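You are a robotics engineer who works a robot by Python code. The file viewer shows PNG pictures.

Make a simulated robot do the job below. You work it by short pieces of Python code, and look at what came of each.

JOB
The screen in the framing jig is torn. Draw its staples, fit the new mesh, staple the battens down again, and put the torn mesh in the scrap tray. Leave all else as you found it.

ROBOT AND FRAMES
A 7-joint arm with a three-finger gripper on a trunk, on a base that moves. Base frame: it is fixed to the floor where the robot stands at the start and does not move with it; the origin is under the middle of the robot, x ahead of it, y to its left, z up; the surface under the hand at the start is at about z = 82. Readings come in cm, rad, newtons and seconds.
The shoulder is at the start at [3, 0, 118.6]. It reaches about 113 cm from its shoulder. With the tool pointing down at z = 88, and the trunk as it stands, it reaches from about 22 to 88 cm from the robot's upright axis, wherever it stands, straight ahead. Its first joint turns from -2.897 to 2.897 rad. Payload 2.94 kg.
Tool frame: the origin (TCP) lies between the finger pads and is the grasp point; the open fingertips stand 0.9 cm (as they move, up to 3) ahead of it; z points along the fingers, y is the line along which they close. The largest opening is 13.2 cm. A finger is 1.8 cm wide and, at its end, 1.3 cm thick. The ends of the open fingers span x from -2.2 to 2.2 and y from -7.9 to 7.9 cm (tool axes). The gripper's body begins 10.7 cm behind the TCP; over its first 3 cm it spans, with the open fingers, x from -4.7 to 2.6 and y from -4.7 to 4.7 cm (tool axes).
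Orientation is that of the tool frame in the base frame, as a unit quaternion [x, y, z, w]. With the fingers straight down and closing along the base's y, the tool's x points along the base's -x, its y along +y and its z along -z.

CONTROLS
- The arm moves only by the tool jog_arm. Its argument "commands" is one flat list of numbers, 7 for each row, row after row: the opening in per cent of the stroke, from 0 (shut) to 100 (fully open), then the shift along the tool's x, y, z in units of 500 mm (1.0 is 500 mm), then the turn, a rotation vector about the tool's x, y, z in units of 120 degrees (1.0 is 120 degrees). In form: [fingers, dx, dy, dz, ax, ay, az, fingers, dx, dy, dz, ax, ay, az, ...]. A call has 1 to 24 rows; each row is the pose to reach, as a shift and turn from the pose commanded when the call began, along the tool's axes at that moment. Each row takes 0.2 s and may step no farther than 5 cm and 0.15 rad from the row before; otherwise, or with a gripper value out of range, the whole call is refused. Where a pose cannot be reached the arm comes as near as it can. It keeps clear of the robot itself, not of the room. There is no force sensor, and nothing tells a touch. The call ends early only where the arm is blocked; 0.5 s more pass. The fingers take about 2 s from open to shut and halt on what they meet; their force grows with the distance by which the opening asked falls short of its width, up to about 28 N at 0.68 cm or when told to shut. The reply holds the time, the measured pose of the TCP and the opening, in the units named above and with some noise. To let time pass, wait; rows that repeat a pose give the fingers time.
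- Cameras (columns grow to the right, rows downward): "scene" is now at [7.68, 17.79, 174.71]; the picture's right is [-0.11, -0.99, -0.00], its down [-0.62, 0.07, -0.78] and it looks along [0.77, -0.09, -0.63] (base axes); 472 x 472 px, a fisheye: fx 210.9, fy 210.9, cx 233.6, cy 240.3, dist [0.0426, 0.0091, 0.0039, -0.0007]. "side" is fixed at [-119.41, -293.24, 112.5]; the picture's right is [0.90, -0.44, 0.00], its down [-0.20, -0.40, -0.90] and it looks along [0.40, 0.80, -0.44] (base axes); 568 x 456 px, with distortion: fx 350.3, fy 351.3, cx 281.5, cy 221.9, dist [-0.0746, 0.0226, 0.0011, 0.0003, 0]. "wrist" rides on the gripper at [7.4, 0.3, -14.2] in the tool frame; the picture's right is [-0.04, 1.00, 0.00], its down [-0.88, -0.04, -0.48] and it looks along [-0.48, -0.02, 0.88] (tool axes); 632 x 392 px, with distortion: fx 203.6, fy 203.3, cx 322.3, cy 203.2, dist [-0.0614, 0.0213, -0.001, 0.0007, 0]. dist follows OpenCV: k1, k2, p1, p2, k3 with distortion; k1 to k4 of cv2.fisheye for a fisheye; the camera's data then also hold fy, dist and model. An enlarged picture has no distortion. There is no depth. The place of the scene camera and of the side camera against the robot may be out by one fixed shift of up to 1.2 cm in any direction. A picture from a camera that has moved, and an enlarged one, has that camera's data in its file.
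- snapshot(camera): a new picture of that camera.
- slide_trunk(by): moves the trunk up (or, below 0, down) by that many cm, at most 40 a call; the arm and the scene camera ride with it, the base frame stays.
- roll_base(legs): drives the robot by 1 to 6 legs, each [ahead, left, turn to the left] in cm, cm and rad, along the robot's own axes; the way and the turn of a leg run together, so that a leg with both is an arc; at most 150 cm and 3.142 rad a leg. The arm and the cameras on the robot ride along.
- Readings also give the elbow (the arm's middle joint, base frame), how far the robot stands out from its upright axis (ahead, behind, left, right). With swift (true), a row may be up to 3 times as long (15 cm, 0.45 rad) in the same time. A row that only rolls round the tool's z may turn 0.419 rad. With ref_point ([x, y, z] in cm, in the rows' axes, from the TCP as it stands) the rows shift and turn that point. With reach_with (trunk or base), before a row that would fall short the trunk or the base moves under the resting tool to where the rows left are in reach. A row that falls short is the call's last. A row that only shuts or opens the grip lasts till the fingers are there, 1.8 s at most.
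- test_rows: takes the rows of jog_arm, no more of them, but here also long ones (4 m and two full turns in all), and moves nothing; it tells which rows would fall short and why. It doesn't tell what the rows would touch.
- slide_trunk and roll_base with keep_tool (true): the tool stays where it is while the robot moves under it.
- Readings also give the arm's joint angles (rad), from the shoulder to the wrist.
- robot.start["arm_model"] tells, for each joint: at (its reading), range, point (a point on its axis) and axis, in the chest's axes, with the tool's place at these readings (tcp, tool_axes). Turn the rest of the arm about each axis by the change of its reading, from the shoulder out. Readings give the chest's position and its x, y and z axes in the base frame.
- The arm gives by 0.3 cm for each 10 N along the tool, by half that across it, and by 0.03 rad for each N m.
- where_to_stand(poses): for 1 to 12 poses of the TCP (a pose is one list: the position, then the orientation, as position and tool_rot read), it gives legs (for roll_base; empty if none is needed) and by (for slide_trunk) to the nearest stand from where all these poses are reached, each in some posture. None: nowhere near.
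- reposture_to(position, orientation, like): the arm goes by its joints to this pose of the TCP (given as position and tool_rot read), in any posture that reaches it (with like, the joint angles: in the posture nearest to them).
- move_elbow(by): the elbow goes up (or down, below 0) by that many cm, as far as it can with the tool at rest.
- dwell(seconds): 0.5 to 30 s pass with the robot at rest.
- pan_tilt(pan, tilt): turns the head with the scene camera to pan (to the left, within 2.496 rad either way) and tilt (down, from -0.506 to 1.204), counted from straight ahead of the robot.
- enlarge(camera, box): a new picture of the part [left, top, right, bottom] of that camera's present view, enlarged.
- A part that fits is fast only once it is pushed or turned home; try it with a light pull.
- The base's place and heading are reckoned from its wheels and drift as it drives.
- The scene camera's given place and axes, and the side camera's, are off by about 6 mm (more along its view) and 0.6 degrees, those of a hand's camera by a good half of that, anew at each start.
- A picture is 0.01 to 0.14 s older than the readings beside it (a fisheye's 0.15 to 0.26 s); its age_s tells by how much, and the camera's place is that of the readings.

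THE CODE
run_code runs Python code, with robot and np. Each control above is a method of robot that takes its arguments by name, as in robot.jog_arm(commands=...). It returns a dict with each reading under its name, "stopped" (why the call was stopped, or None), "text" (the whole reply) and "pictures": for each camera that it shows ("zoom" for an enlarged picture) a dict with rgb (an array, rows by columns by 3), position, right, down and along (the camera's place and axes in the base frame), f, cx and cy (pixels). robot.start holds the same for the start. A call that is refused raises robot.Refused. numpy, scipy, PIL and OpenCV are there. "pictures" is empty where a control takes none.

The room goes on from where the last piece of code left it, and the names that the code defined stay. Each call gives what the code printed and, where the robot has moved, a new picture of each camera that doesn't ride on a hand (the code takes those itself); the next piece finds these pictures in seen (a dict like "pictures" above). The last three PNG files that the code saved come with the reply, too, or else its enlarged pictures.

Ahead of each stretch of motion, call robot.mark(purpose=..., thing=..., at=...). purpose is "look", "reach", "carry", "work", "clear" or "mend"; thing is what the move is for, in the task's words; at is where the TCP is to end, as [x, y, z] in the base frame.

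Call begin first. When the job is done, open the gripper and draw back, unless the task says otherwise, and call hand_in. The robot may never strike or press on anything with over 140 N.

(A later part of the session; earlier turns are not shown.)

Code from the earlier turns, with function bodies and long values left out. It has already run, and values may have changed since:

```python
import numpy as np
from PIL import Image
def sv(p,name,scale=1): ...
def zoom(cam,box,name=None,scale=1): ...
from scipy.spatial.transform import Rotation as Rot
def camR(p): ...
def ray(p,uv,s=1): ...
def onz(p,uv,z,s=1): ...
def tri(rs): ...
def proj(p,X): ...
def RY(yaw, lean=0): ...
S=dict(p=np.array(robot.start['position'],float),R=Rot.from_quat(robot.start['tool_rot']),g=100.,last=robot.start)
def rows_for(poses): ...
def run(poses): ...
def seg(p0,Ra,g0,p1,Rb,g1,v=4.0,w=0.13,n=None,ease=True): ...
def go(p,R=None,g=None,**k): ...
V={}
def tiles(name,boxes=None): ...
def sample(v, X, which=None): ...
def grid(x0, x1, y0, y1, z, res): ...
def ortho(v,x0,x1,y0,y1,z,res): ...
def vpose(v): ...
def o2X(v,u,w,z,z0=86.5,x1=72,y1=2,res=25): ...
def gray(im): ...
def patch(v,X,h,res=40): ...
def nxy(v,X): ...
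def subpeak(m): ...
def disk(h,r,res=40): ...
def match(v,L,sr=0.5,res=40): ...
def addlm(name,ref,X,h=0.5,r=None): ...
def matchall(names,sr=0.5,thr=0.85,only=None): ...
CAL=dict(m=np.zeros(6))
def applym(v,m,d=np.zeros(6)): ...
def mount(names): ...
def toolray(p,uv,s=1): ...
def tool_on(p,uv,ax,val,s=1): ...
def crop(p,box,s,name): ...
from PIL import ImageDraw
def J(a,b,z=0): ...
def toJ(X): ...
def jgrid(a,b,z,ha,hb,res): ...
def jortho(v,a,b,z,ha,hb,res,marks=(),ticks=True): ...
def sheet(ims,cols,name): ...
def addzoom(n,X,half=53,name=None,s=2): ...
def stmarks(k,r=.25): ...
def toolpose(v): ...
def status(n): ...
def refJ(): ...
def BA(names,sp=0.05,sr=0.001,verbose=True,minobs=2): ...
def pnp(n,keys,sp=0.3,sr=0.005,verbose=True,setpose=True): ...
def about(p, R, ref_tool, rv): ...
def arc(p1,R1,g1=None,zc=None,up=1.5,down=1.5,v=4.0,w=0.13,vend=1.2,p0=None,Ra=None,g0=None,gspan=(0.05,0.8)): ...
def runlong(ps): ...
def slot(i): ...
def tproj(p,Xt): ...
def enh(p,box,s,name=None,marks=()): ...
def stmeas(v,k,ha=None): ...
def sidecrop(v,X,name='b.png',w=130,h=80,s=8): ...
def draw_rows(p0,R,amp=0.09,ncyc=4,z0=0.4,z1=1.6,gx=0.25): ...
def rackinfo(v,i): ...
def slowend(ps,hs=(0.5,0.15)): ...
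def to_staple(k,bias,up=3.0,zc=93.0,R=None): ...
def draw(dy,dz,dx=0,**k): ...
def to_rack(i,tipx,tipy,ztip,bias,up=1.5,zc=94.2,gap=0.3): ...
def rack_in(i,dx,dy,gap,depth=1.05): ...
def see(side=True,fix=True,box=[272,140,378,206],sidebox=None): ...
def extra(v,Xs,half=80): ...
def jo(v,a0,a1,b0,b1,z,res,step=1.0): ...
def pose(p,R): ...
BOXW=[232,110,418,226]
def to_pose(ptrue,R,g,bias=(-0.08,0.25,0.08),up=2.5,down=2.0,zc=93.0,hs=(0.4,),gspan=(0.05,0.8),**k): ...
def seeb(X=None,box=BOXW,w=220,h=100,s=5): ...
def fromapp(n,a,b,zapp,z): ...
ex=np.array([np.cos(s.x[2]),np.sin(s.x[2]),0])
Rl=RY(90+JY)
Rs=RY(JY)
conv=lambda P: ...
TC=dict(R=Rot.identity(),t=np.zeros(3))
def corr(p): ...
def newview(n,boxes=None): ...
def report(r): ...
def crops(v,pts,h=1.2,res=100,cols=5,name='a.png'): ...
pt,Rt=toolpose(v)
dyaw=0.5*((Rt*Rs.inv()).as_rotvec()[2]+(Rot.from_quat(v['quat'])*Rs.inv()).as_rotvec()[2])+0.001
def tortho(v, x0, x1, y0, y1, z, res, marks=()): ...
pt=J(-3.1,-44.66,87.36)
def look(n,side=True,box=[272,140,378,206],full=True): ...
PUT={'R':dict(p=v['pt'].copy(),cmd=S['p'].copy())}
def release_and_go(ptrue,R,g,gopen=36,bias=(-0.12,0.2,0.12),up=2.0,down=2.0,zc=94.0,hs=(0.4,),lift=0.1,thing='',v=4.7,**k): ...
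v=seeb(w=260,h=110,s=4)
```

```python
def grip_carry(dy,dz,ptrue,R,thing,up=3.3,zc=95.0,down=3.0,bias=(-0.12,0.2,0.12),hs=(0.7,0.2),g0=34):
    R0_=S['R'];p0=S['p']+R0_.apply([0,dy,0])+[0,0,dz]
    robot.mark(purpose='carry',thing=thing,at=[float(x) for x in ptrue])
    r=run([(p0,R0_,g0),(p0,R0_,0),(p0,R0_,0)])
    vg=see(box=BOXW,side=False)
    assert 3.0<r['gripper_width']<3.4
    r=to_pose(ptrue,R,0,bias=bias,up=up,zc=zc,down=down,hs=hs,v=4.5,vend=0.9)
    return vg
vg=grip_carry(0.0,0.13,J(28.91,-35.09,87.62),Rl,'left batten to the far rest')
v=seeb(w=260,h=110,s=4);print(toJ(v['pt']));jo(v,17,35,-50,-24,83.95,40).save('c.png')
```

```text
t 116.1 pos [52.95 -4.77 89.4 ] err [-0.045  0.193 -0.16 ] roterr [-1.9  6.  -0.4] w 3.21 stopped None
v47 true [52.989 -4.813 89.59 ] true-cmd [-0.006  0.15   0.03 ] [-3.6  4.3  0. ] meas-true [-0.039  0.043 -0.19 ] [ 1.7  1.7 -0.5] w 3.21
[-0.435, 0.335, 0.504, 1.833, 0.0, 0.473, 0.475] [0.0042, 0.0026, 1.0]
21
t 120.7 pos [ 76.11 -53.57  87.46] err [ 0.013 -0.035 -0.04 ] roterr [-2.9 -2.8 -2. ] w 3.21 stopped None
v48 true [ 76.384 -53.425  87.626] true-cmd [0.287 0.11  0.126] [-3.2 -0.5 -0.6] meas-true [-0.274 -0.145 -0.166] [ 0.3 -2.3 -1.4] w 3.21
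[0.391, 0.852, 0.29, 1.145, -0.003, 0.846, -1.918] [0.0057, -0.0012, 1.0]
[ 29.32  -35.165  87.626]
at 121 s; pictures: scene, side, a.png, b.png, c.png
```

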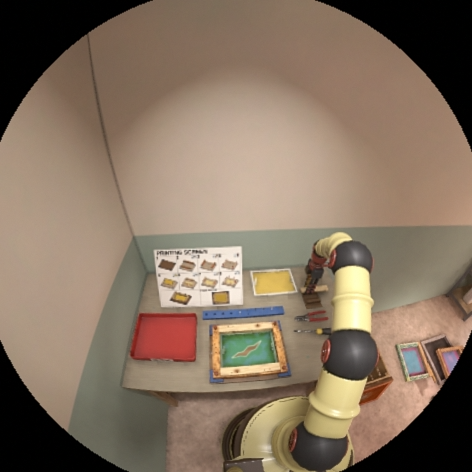

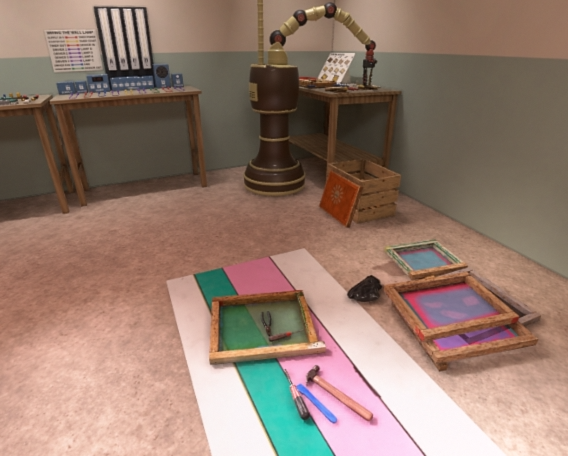

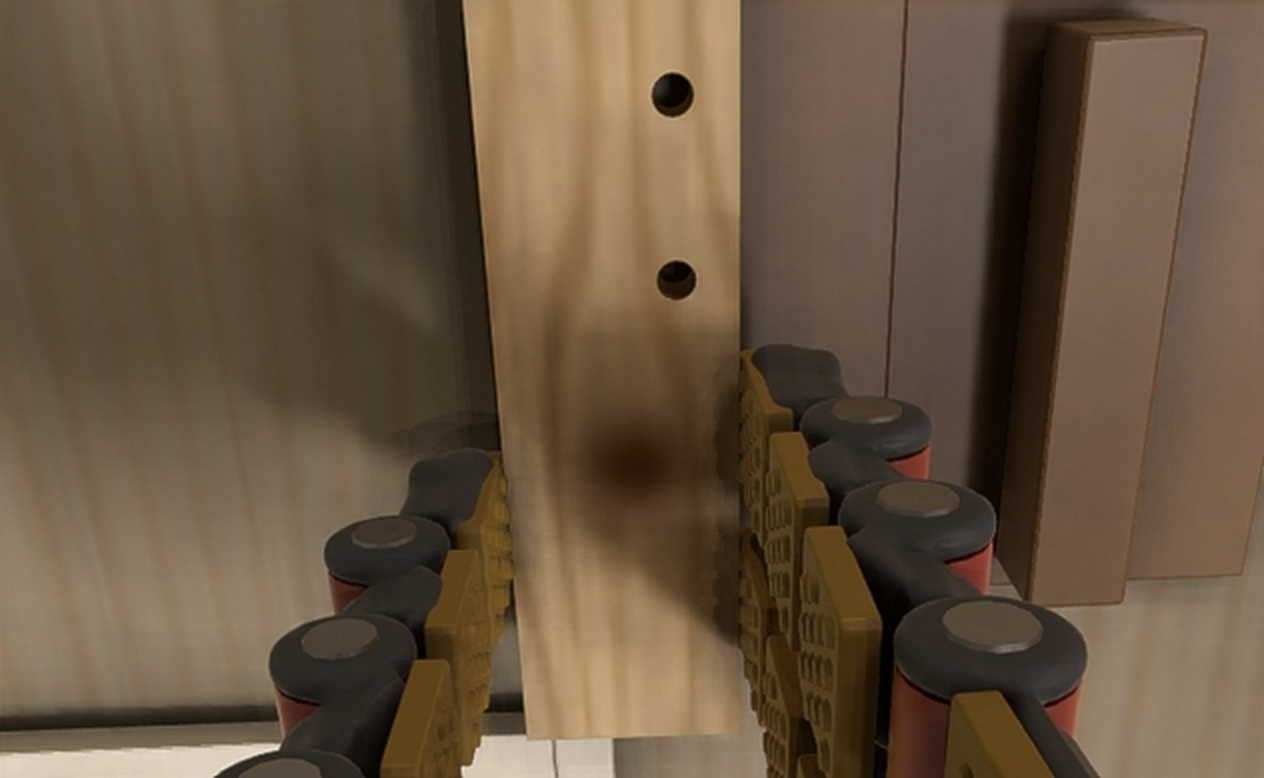

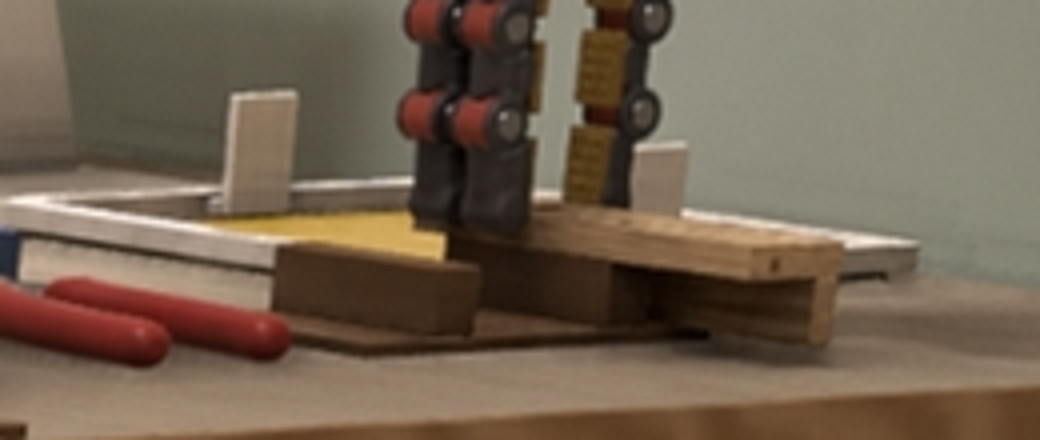

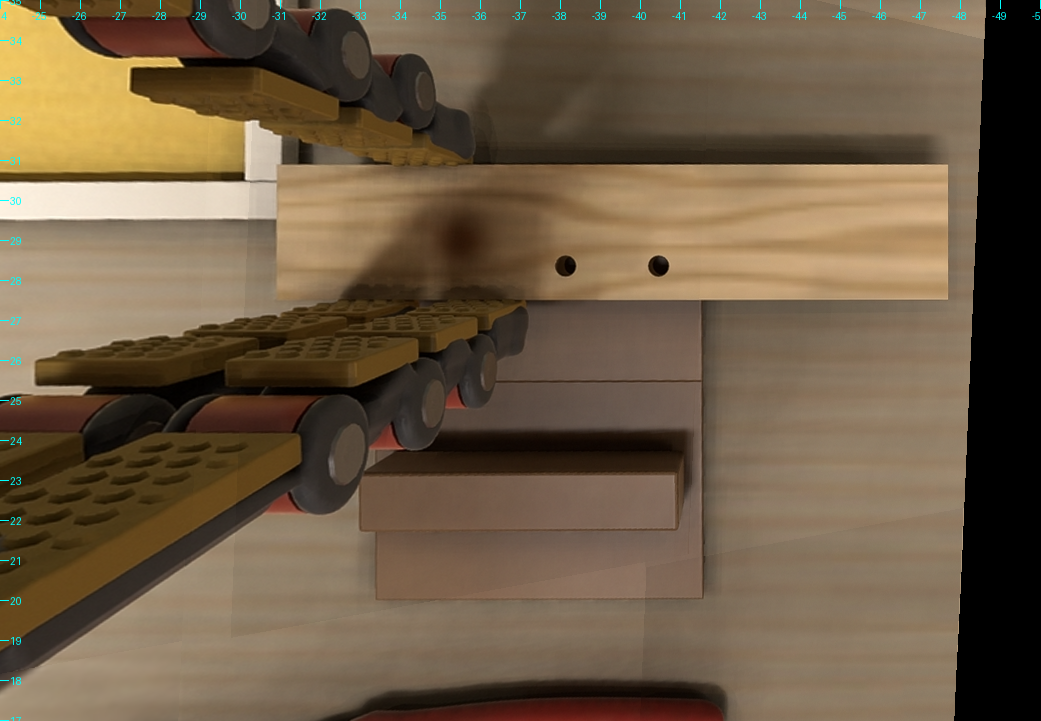

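```python
p0=S['p']-0.25*ex+[0,0,-0.1]
run([(p0,Rl,0),(p0,Rl,0),(p0,Rl,36)])
vv=see(box=BOXW);PUT['L']=dict(p=vv['pt'].copy(),cmd=S['p'].copy(),view=vv['name'])
pt=J(9.7+0.127,0.05,89.5)
robot.mark(purpose='reach',thing='far batten',at=[float(x) for x in pt])
r=to_pose(pt,Rl,36,bias=(-0.05,0.17,0.06),up=2.2,down=2.0,zc=93.5,v=4.7)
v=seeb(w=260,h=110,s=4);print(toJ(v['pt']))
sheet([jo(v,4,16,-16,16,86.86,36),jo(vv,22,34,-52,-20,84.85,36)],1,'c.png')
```

```text
t 122.6 pos [ 75.82 -53.41  87.46] err [-0.027  0.115  0.06 ] roterr [-2.7  5.7 -2. ] w 4.71 stopped None
v49 true [ 75.995 -53.302  87.488] true-cmd [0.148 0.223 0.088] [-2.2  7.2 -0.8] meas-true [-0.175 -0.108 -0.028] [-0.5 -1.5 -1.2] w 4.71
[0.389, 0.846, 0.293, 1.154, -0.003, 0.848, -1.916] [0.0062, -0.0013, 1.0]
13
t 125.9 pos [ 58.32 -17.39  89.51] err [0.043 0.283 0.07 ] roterr [-2.7  5.7 -2. ] w 4.71 stopped None
v50 true [ 58.477 -17.35   89.339] true-cmd [ 0.2    0.322 -0.101] [-2.2  5.6  0.7] meas-true [-0.157 -0.04   0.171] [-0.5  0.1 -2.7] w 4.71
[-0.162, 0.356, 0.501, 1.796, -0.003, 0.492, -1.363] [0.0044, 0.0016, 1.0]
[10.071  0.212 89.339]
at 126 s; pictures: scene, side, a.png, b.png, c.png
```

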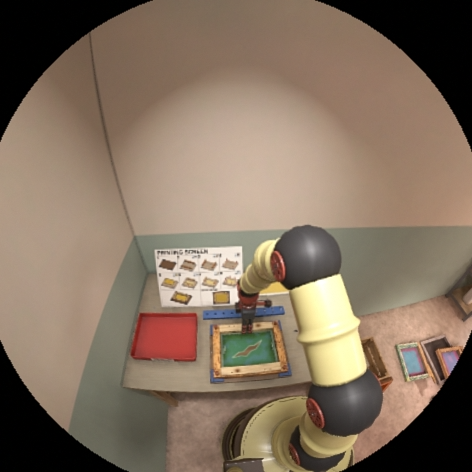

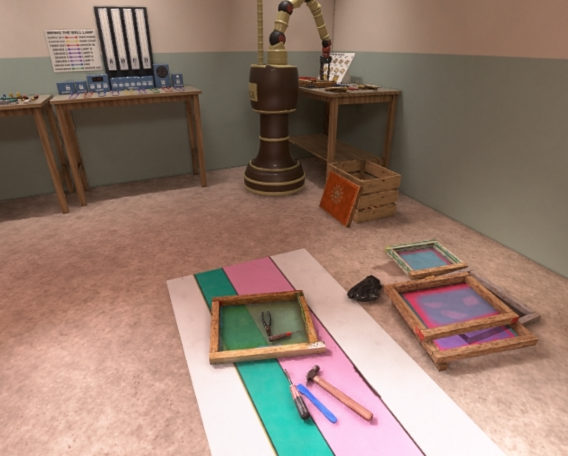

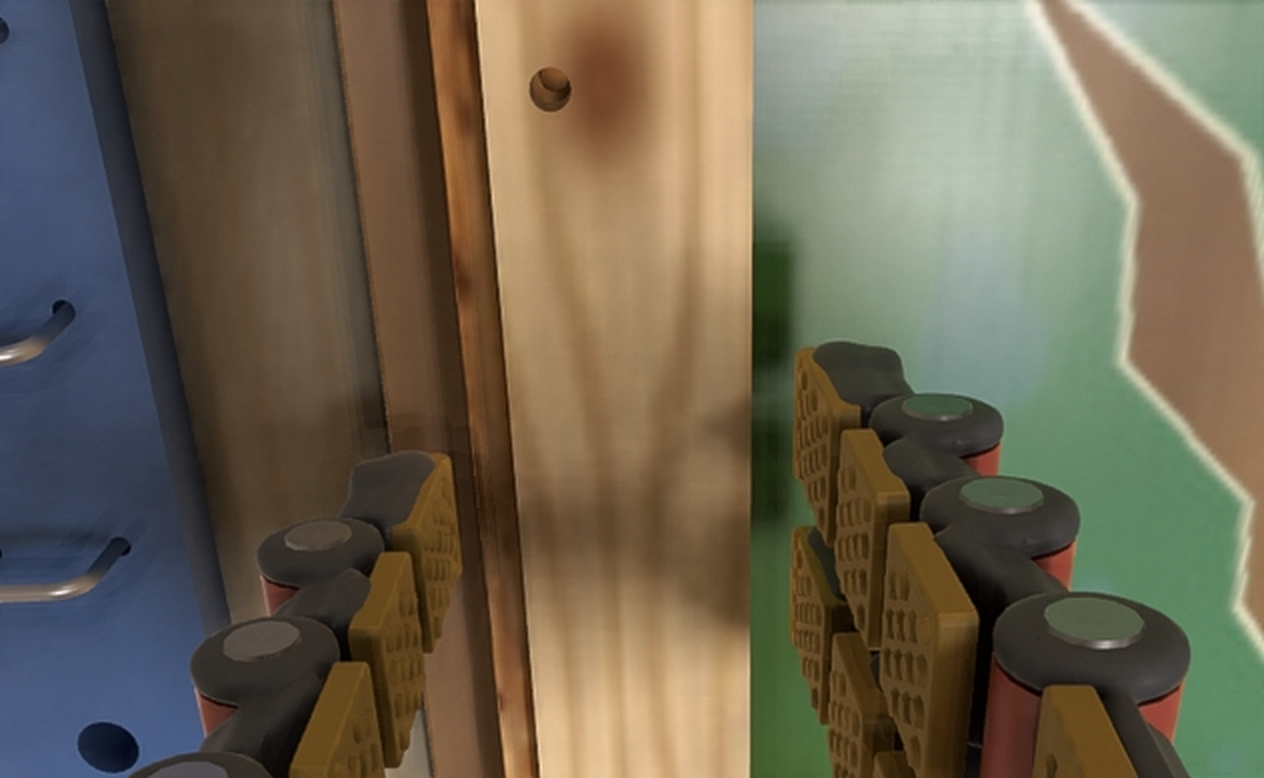

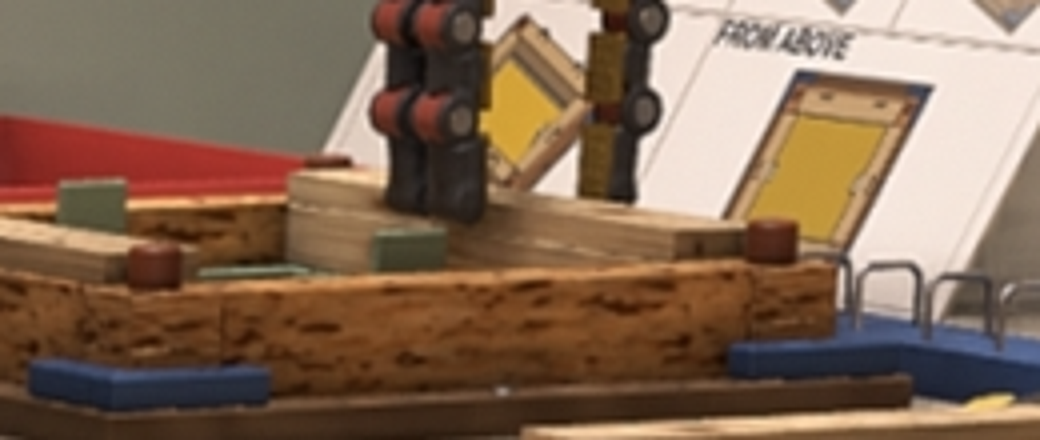

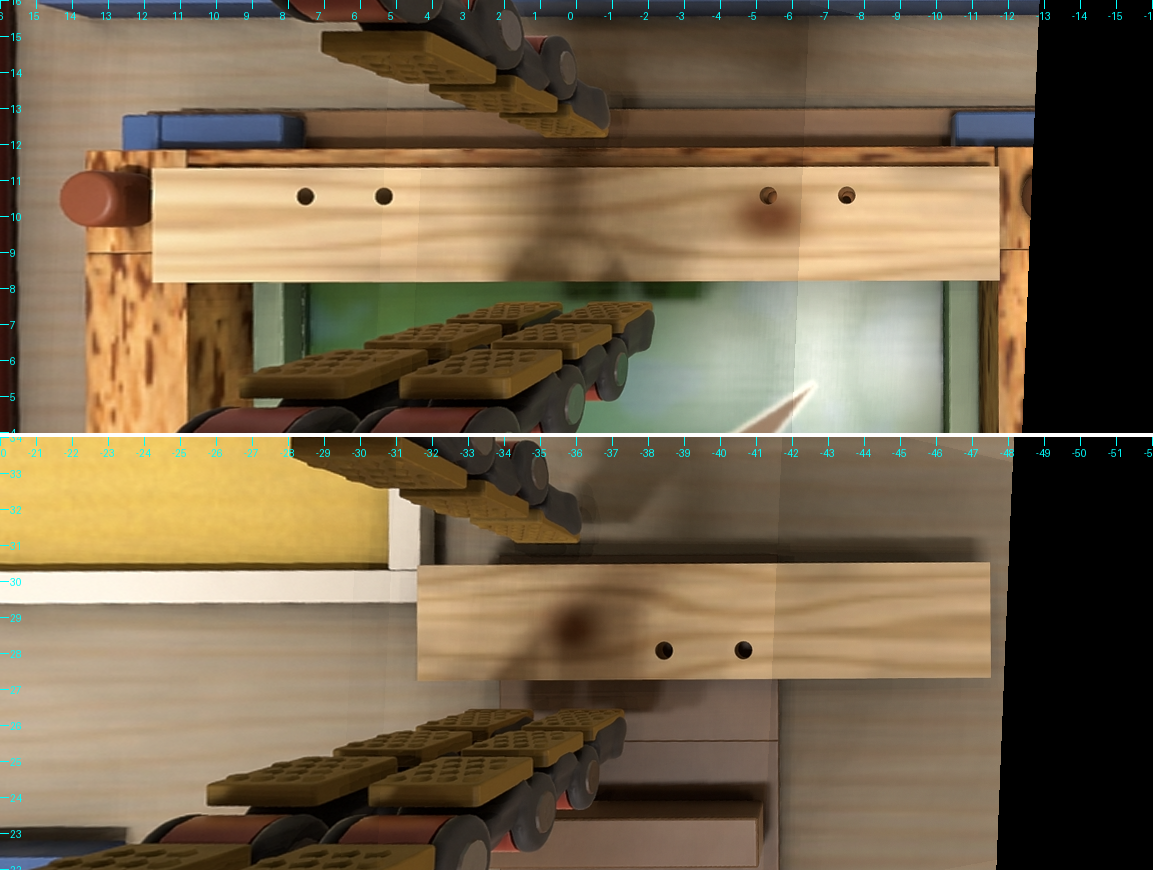

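```python
vg=grip_carry(0.14,0.0,J(22.13,-36.85,87.6),Rl,'far batten to the far rest',bias=(0.12,0.2,0.08),zc=94.5)
v=seeb(w=260,h=110,s=4);print(toJ(v['pt']));jo(v,14,32,-52,-22,84.85,38).save('c.png')
```

```text
t 127.9 pos [ 58.13 -17.43  89.47] err [-0.007  0.237  0.03 ] roterr [-1.3  4.3 -2. ] w 3.2 stopped None
v51 pnp d [-0.071 -0.002  0.078] [ 0.924  0.059 -1.418] n 3 rms 0.2
v51 true [ 58.291 -17.44   89.486] true-cmd [0.154 0.227 0.046] [ 1.6  2.8 -1.4] meas-true [-0.161  0.01  -0.016] [-2.9  1.4 -0.6] w 3.2
[-0.161, 0.349, 0.503, 1.803, 0.0, 0.483, -1.368] [0.0047, 0.0016, 1.0]
15
t 131.9 pos [ 69.01 -54.83  87.77] err [-0.006  0.209  0.25 ] roterr [-1.3  4.3 -2. ] w 3.2 stopped None
v52 true [ 69.123 -54.88   87.687] true-cmd [0.108 0.159 0.167] [ 0.1  3.6 -3. ] meas-true [-0.113  0.05   0.083] [-1.4  0.7  1. ] w 3.2
[0.45, 0.7, 0.37, 1.337, 0.0, 0.731, -1.979] [0.0057, -0.0015, 1.0]
[ 22.119 -36.892  87.687]
at 132 s; pictures: scene, side, a.png, b.png, c.png
```

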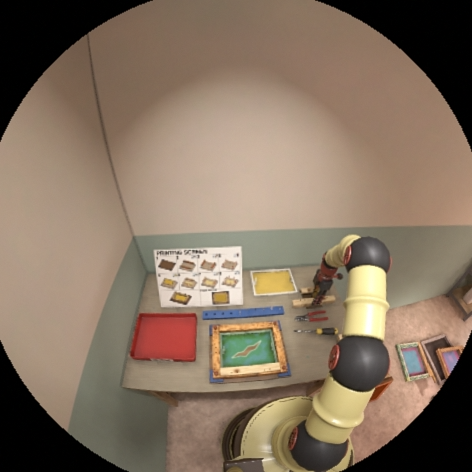

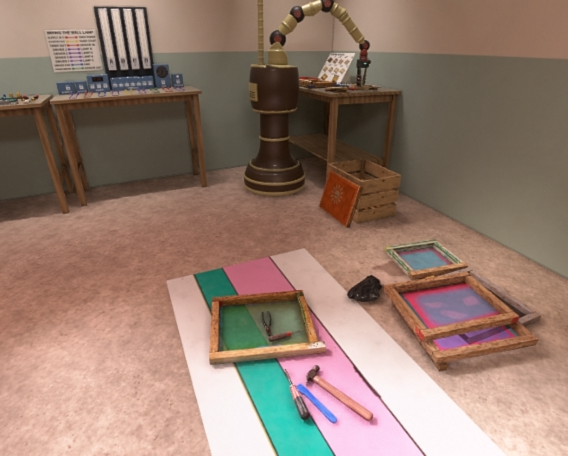

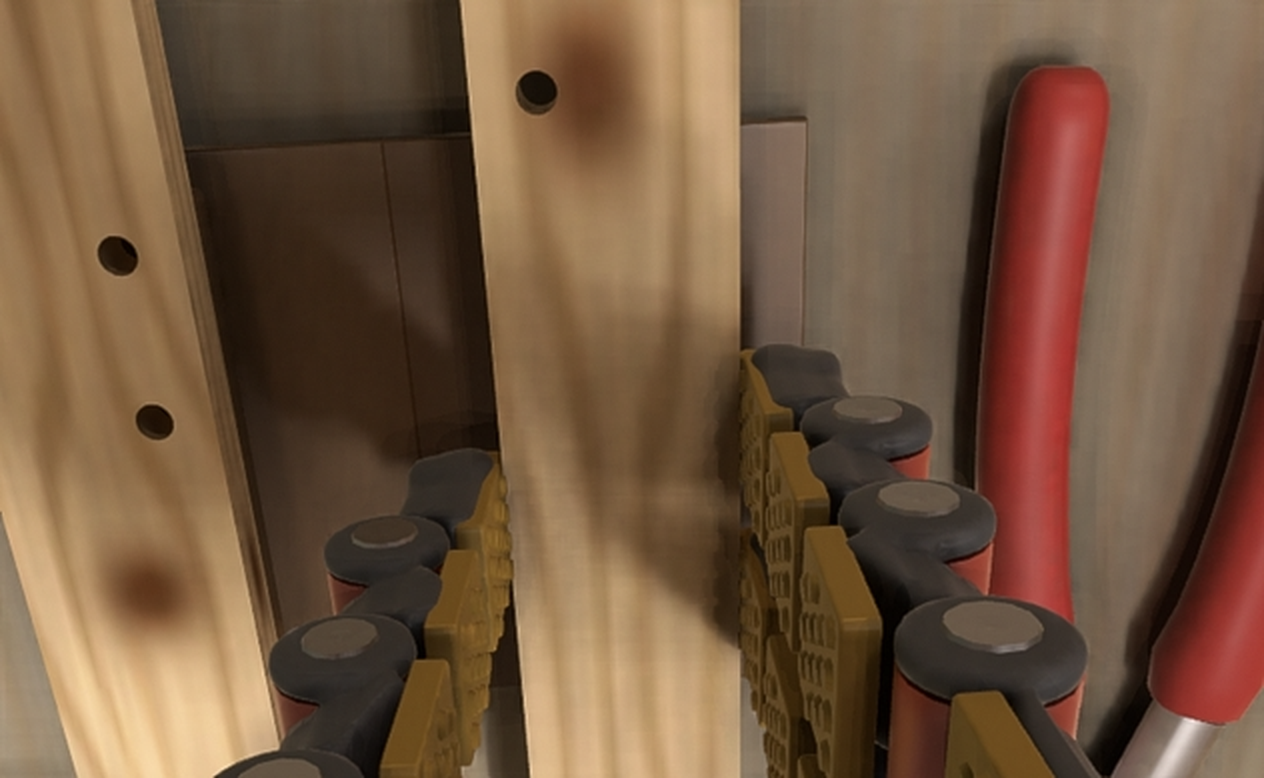

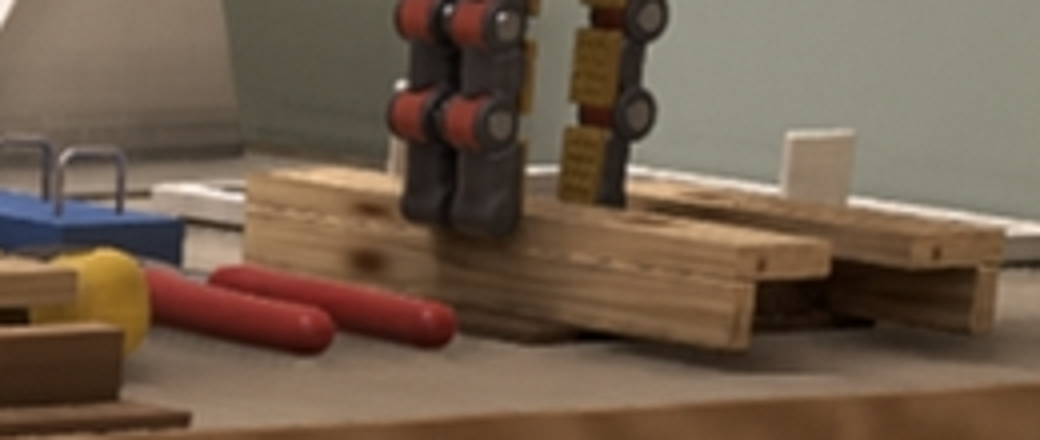

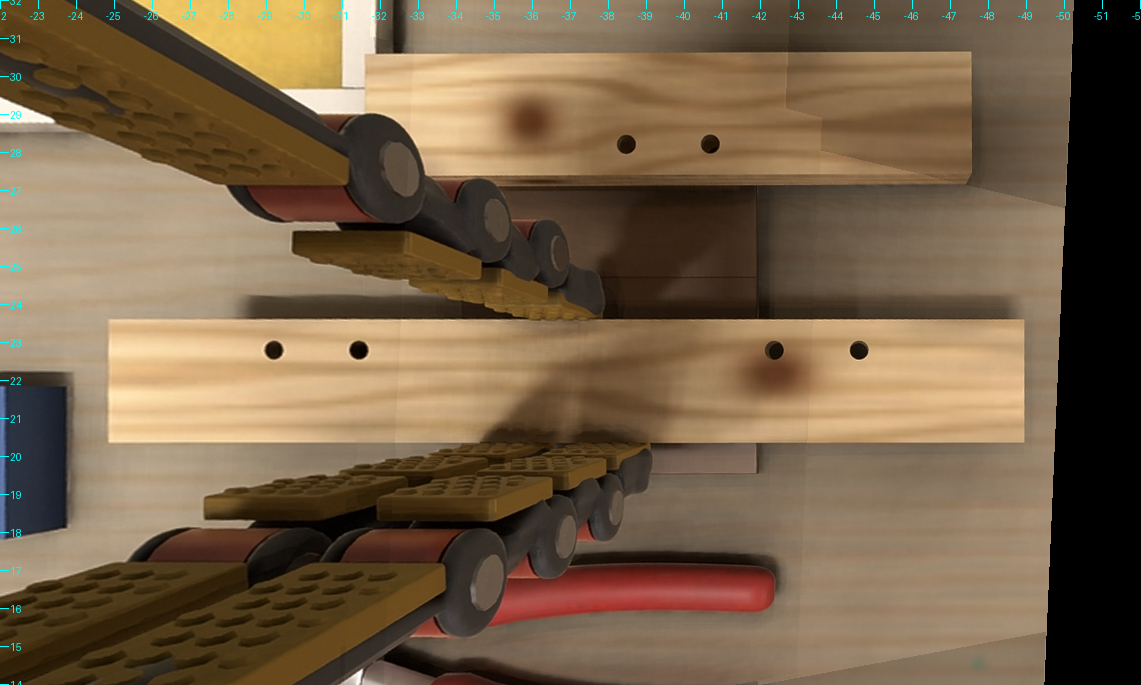

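```python
p0=S['p']+[0,0,-0.2]
run([(p0,Rl,0),(p0,Rl,0),(p0,Rl,36)])
vv=see(box=BOXW);PUT['F']=dict(p=vv['pt'].copy(),cmd=S['p'].copy(),view=vv['name'])
pt=J(-9.72+0.127,0.0,89.52)
robot.mark(purpose='reach',thing='near batten',at=[float(x) for x in pt])
r=to_pose(pt,Rl,36,bias=(0.05,0.2,0.04),up=2.2,down=2.0,zc=93.5,v=4.7)
v=seeb(w=260,h=110,s=4);print(toJ(v['pt']))
sheet([jo(v,-16,-4,-16,16,86.86,36),jo(vv,16,28,-52,-20,84.85,36)],1,'c.png')
```

```text
t 133.0 pos [ 68.86 -55.02  87.59] err [-0.156  0.019  0.27 ] roterr [ 1.5  7.  -2. ] w 4.73 stopped None
v53 true [ 69.06  -54.939  87.478] true-cmd [0.044 0.1   0.158] [ 3.   4.6 -3.3] meas-true [-0.2   -0.081  0.112] [-1.4  2.4  1.2] w 4.73
[0.452, 0.705, 0.368, 1.333, 0.002, 0.735, -1.983] [0.0056, -0.0015, 1.0]
15
t 137.0 pos [ 38.67 -16.86  89.62] err [-0.099  0.163  0.14 ] roterr [ 0.1  5.7 -2. ] w 4.73 stopped None
v54 pnp d [-0.025  0.014  0.028] [ 0.145 -0.071  0.353] n 4 rms 0.12
v54 true [ 38.891 -16.766  89.714] true-cmd [0.122 0.258 0.234] [ 1.5  5.1 -2.2] meas-true [-0.221 -0.094 -0.094] [-1.4  0.6  0.1] w 4.73
[-0.276, 0.0, 0.686, 2.206, 0.01, 0.251, -1.264] [0.003, 0.0015, 1.0]
[-9.523  0.06  89.714]
at 137 s; pictures: scene, side, a.png, b.png, c.png
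```

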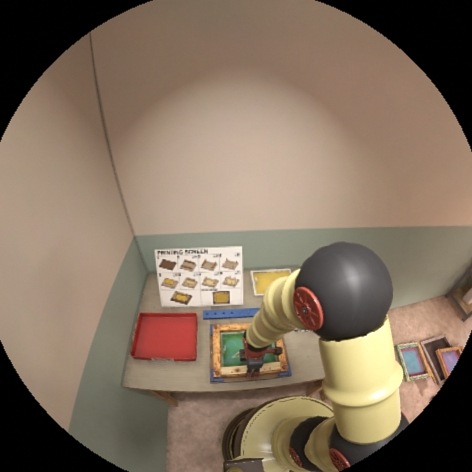

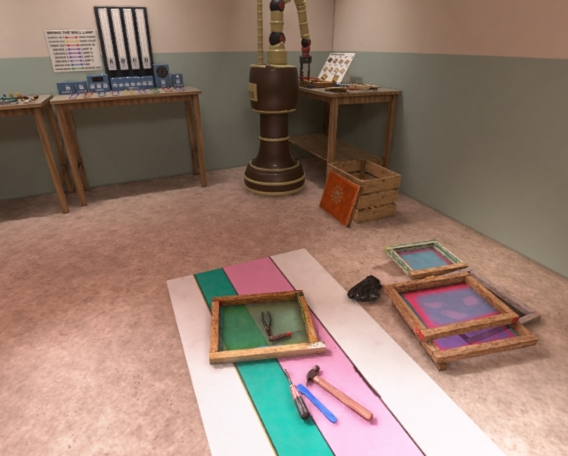

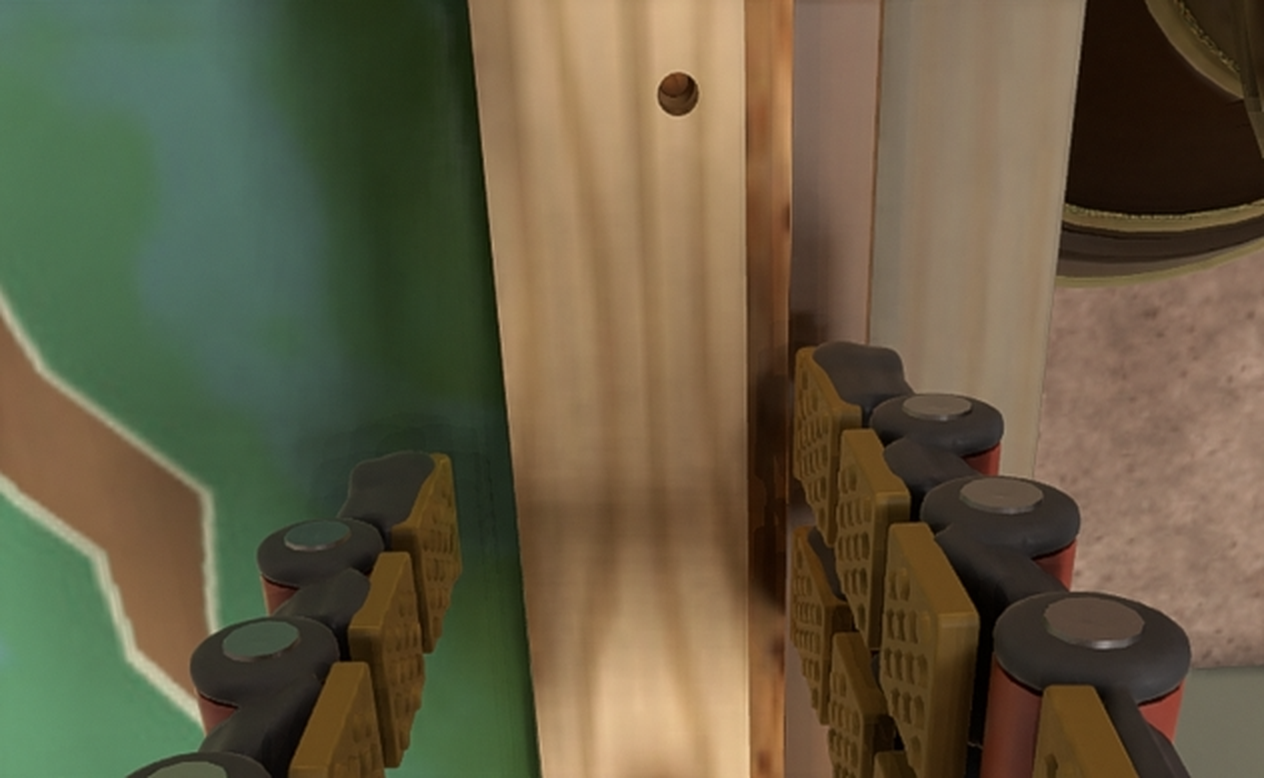

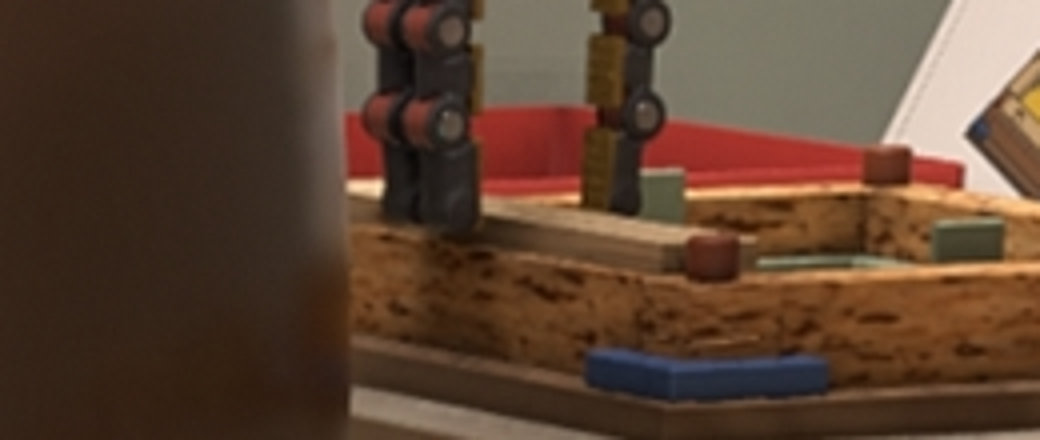

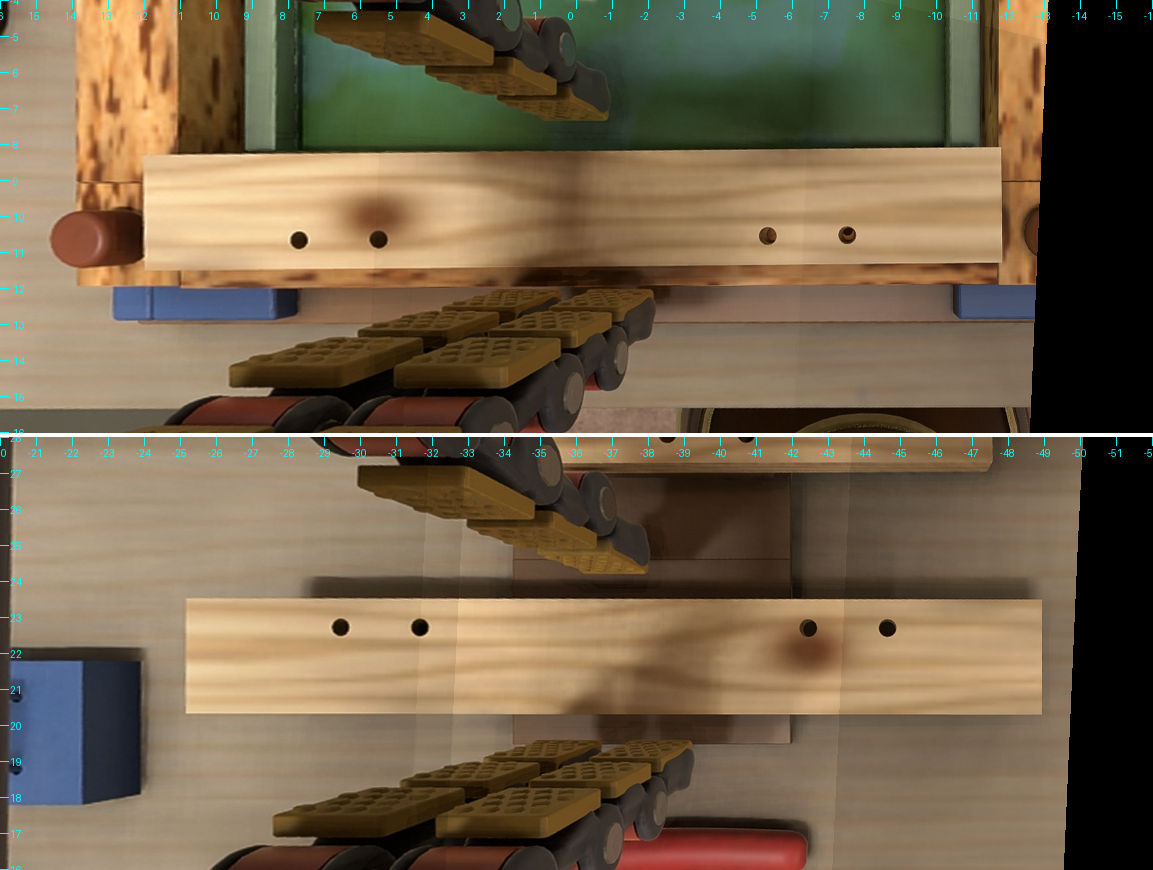

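```python
vg=grip_carry(0.1,-0.18,J(-5.5,-51.53,87.55),Rs,'near batten to the near rest',bias=(-0.08,0.22,0.1),zc=94.5)
v=seeb(w=260,h=110,s=4);print(toJ(v['pt']));jo(v,-19,8,-56,-40,84.85,34).save('c.png')
```

```text
t 138.5 pos [ 38.66 -16.92  89.53] err [-0.009  0.099  0.23 ] roterr [-5.6  2.9 -2. ] w 3.21 stopped None
v55 pnp d [-0.031  0.077  0.074] [ 0.559 -0.351  0.876] n 4 rms 0.12
v55 true [ 38.713 -16.766  89.519] true-cmd [0.044 0.253 0.219] [-2.9  3.  -2.2] meas-true [-0.053 -0.154  0.011] [-2.7 -0.1  0.2] w 3.21
[-0.283, 0.0, 0.691, 2.208, -0.01, 0.244, -1.236] [0.0029, 0.0016, 1.0]
21
t 143.6 pos [ 40.96 -68.68  87.57] err [-0.094  0.01   0.12 ] roterr [-3.9  4.1 -2.4] w 3.21 stopped None
v56 pnp d [ 0.036  0.04  -0.004] [ 0.178 -0.82   0.544] n 4 rms 0.6
v56 true [ 40.87  -68.494  87.499] true-cmd [-0.183  0.197  0.049] [-2.1  3.8 -1.7] meas-true [ 0.09  -0.186  0.071] [-1.9  0.3 -0.7] w 3.21
[0.918, 0.408, 0.55, 1.67, -0.009, 0.51, -0.869] [0.0033, -0.0026, 1.0]
[ -5.602 -51.557  87.499]
at 144 s; pictures: scene, side, a.png, b.png, c.png
```

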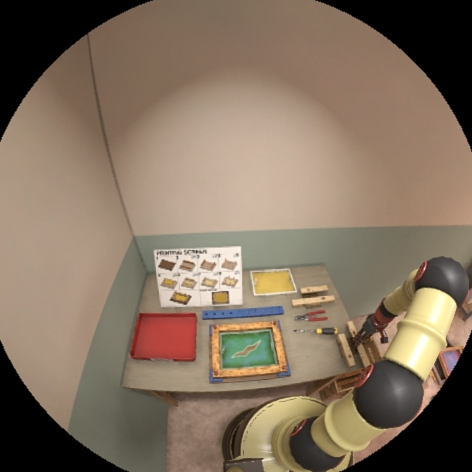

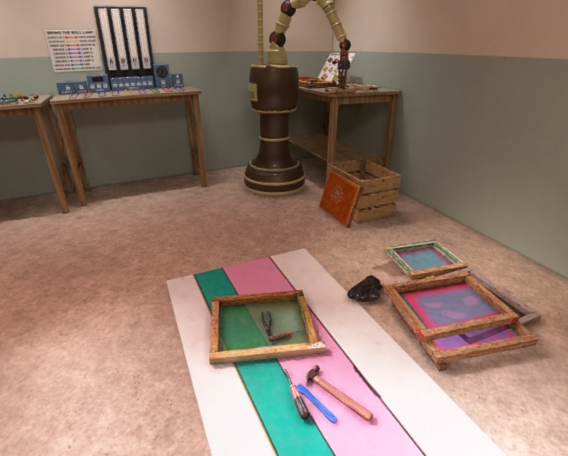

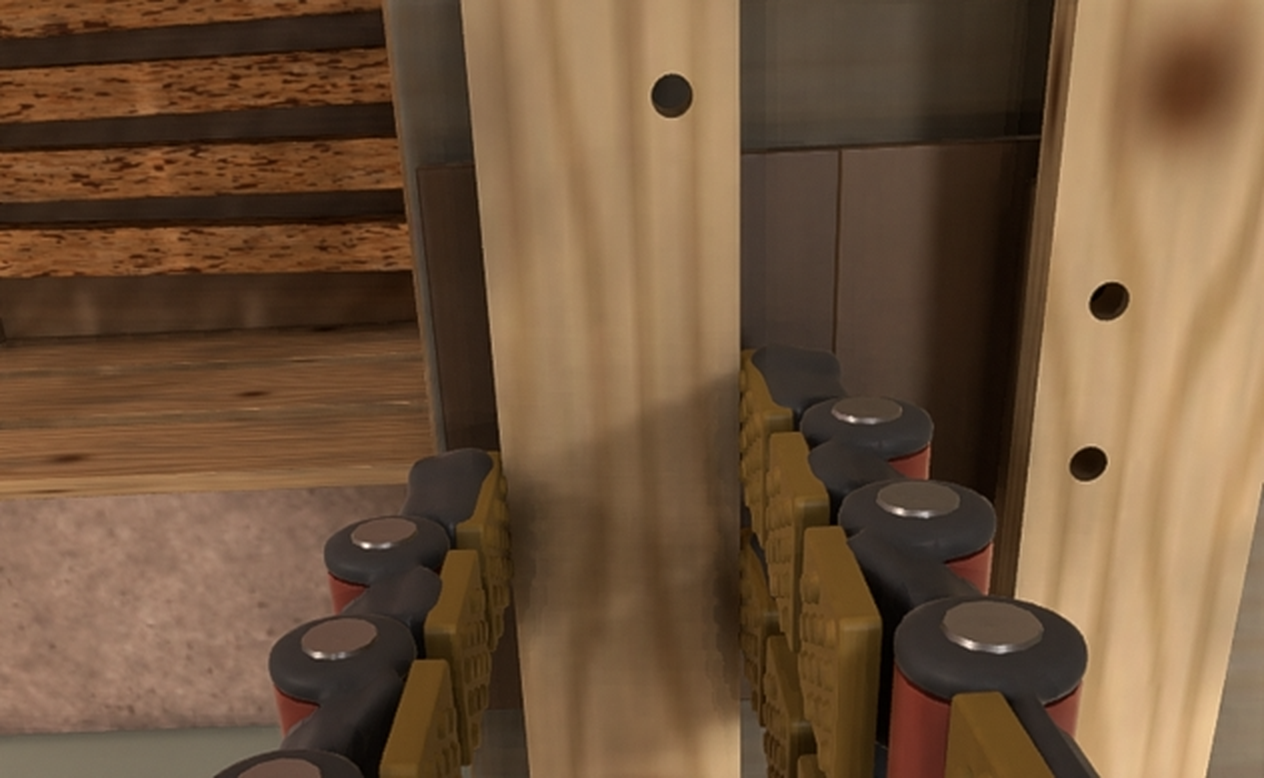

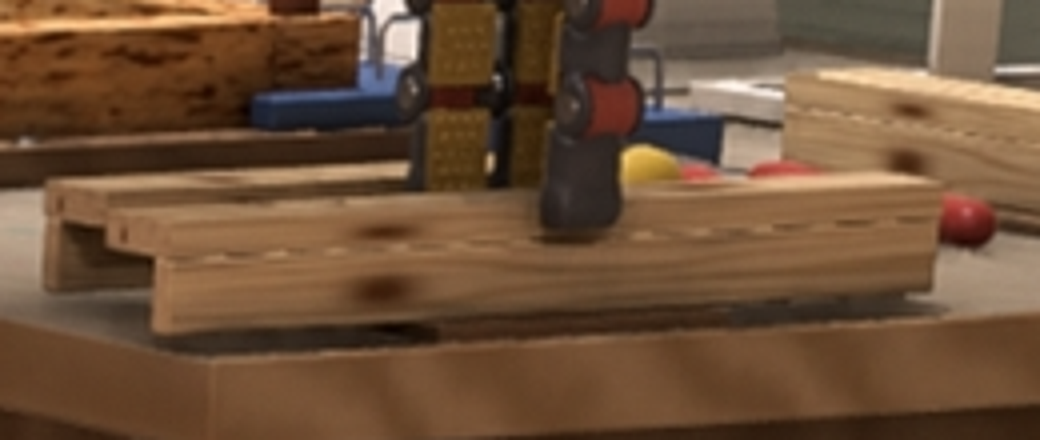

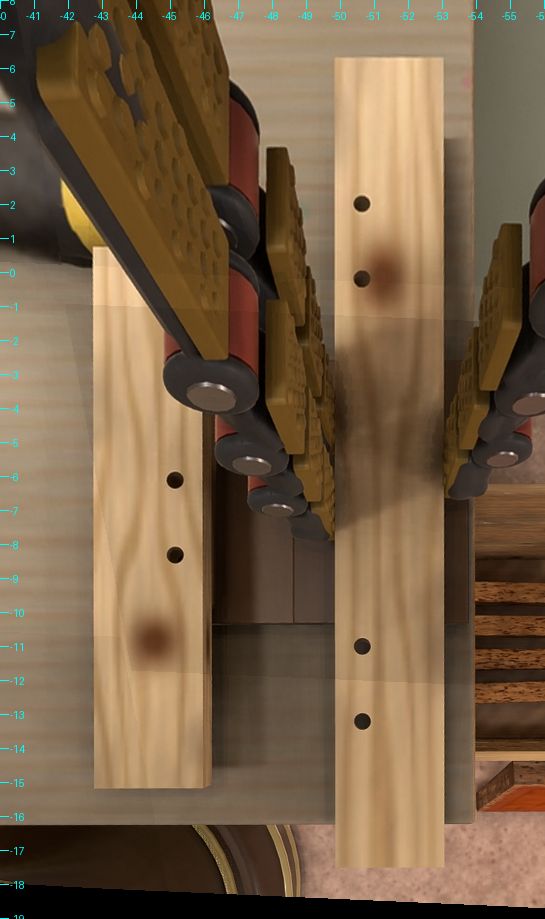

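```python
p0=S['p']+[0,0,-0.04]
robot.mark(purpose='clear',thing='near batten',at=[float(x) for x in p0+[0,0,2]])
run([(p0,Rs,36)])
vv=see(box=BOXW);PUT['N']=dict(p=vv['pt'].copy(),cmd=S['p'].copy(),view=vv['name'])
sheet([jo(V[n],-10,26,16,60,85.8,14,2) for n in('v0','v1','v46','v28')],2,'a.png')
sheet([jo(V[n],-3,3,-13,-8,86.8,70) for n in('v0','v37','v42','v54')],4,'b.png')
zoom('scene',[205,315,295,390],'c.png',2)
```

```text
t 144.5 pos [ 41.03 -68.69  87.51] err [-0.024  0.     0.1  ] roterr [-3.9  6.1 -2.4] w 4.73 stopped None
v57 pnp d [0.04  0.009 0.087] [ 1.188 -1.452  1.452] n 4 rms 0.48
v57 true [ 41.018 -68.519  87.449] true-cmd [-0.036  0.172  0.039] [-0.5  3.8  1.6] meas-true [ 0.012 -0.171  0.061] [-3.4  2.3 -4. ] w 4.73
[0.916, 0.41, 0.55, 1.667, -0.01, 0.51, -0.867] [0.0033, -0.0026, 1.0]
at 145 s; pictures: scene, side, a.png, b.png, c.png
```

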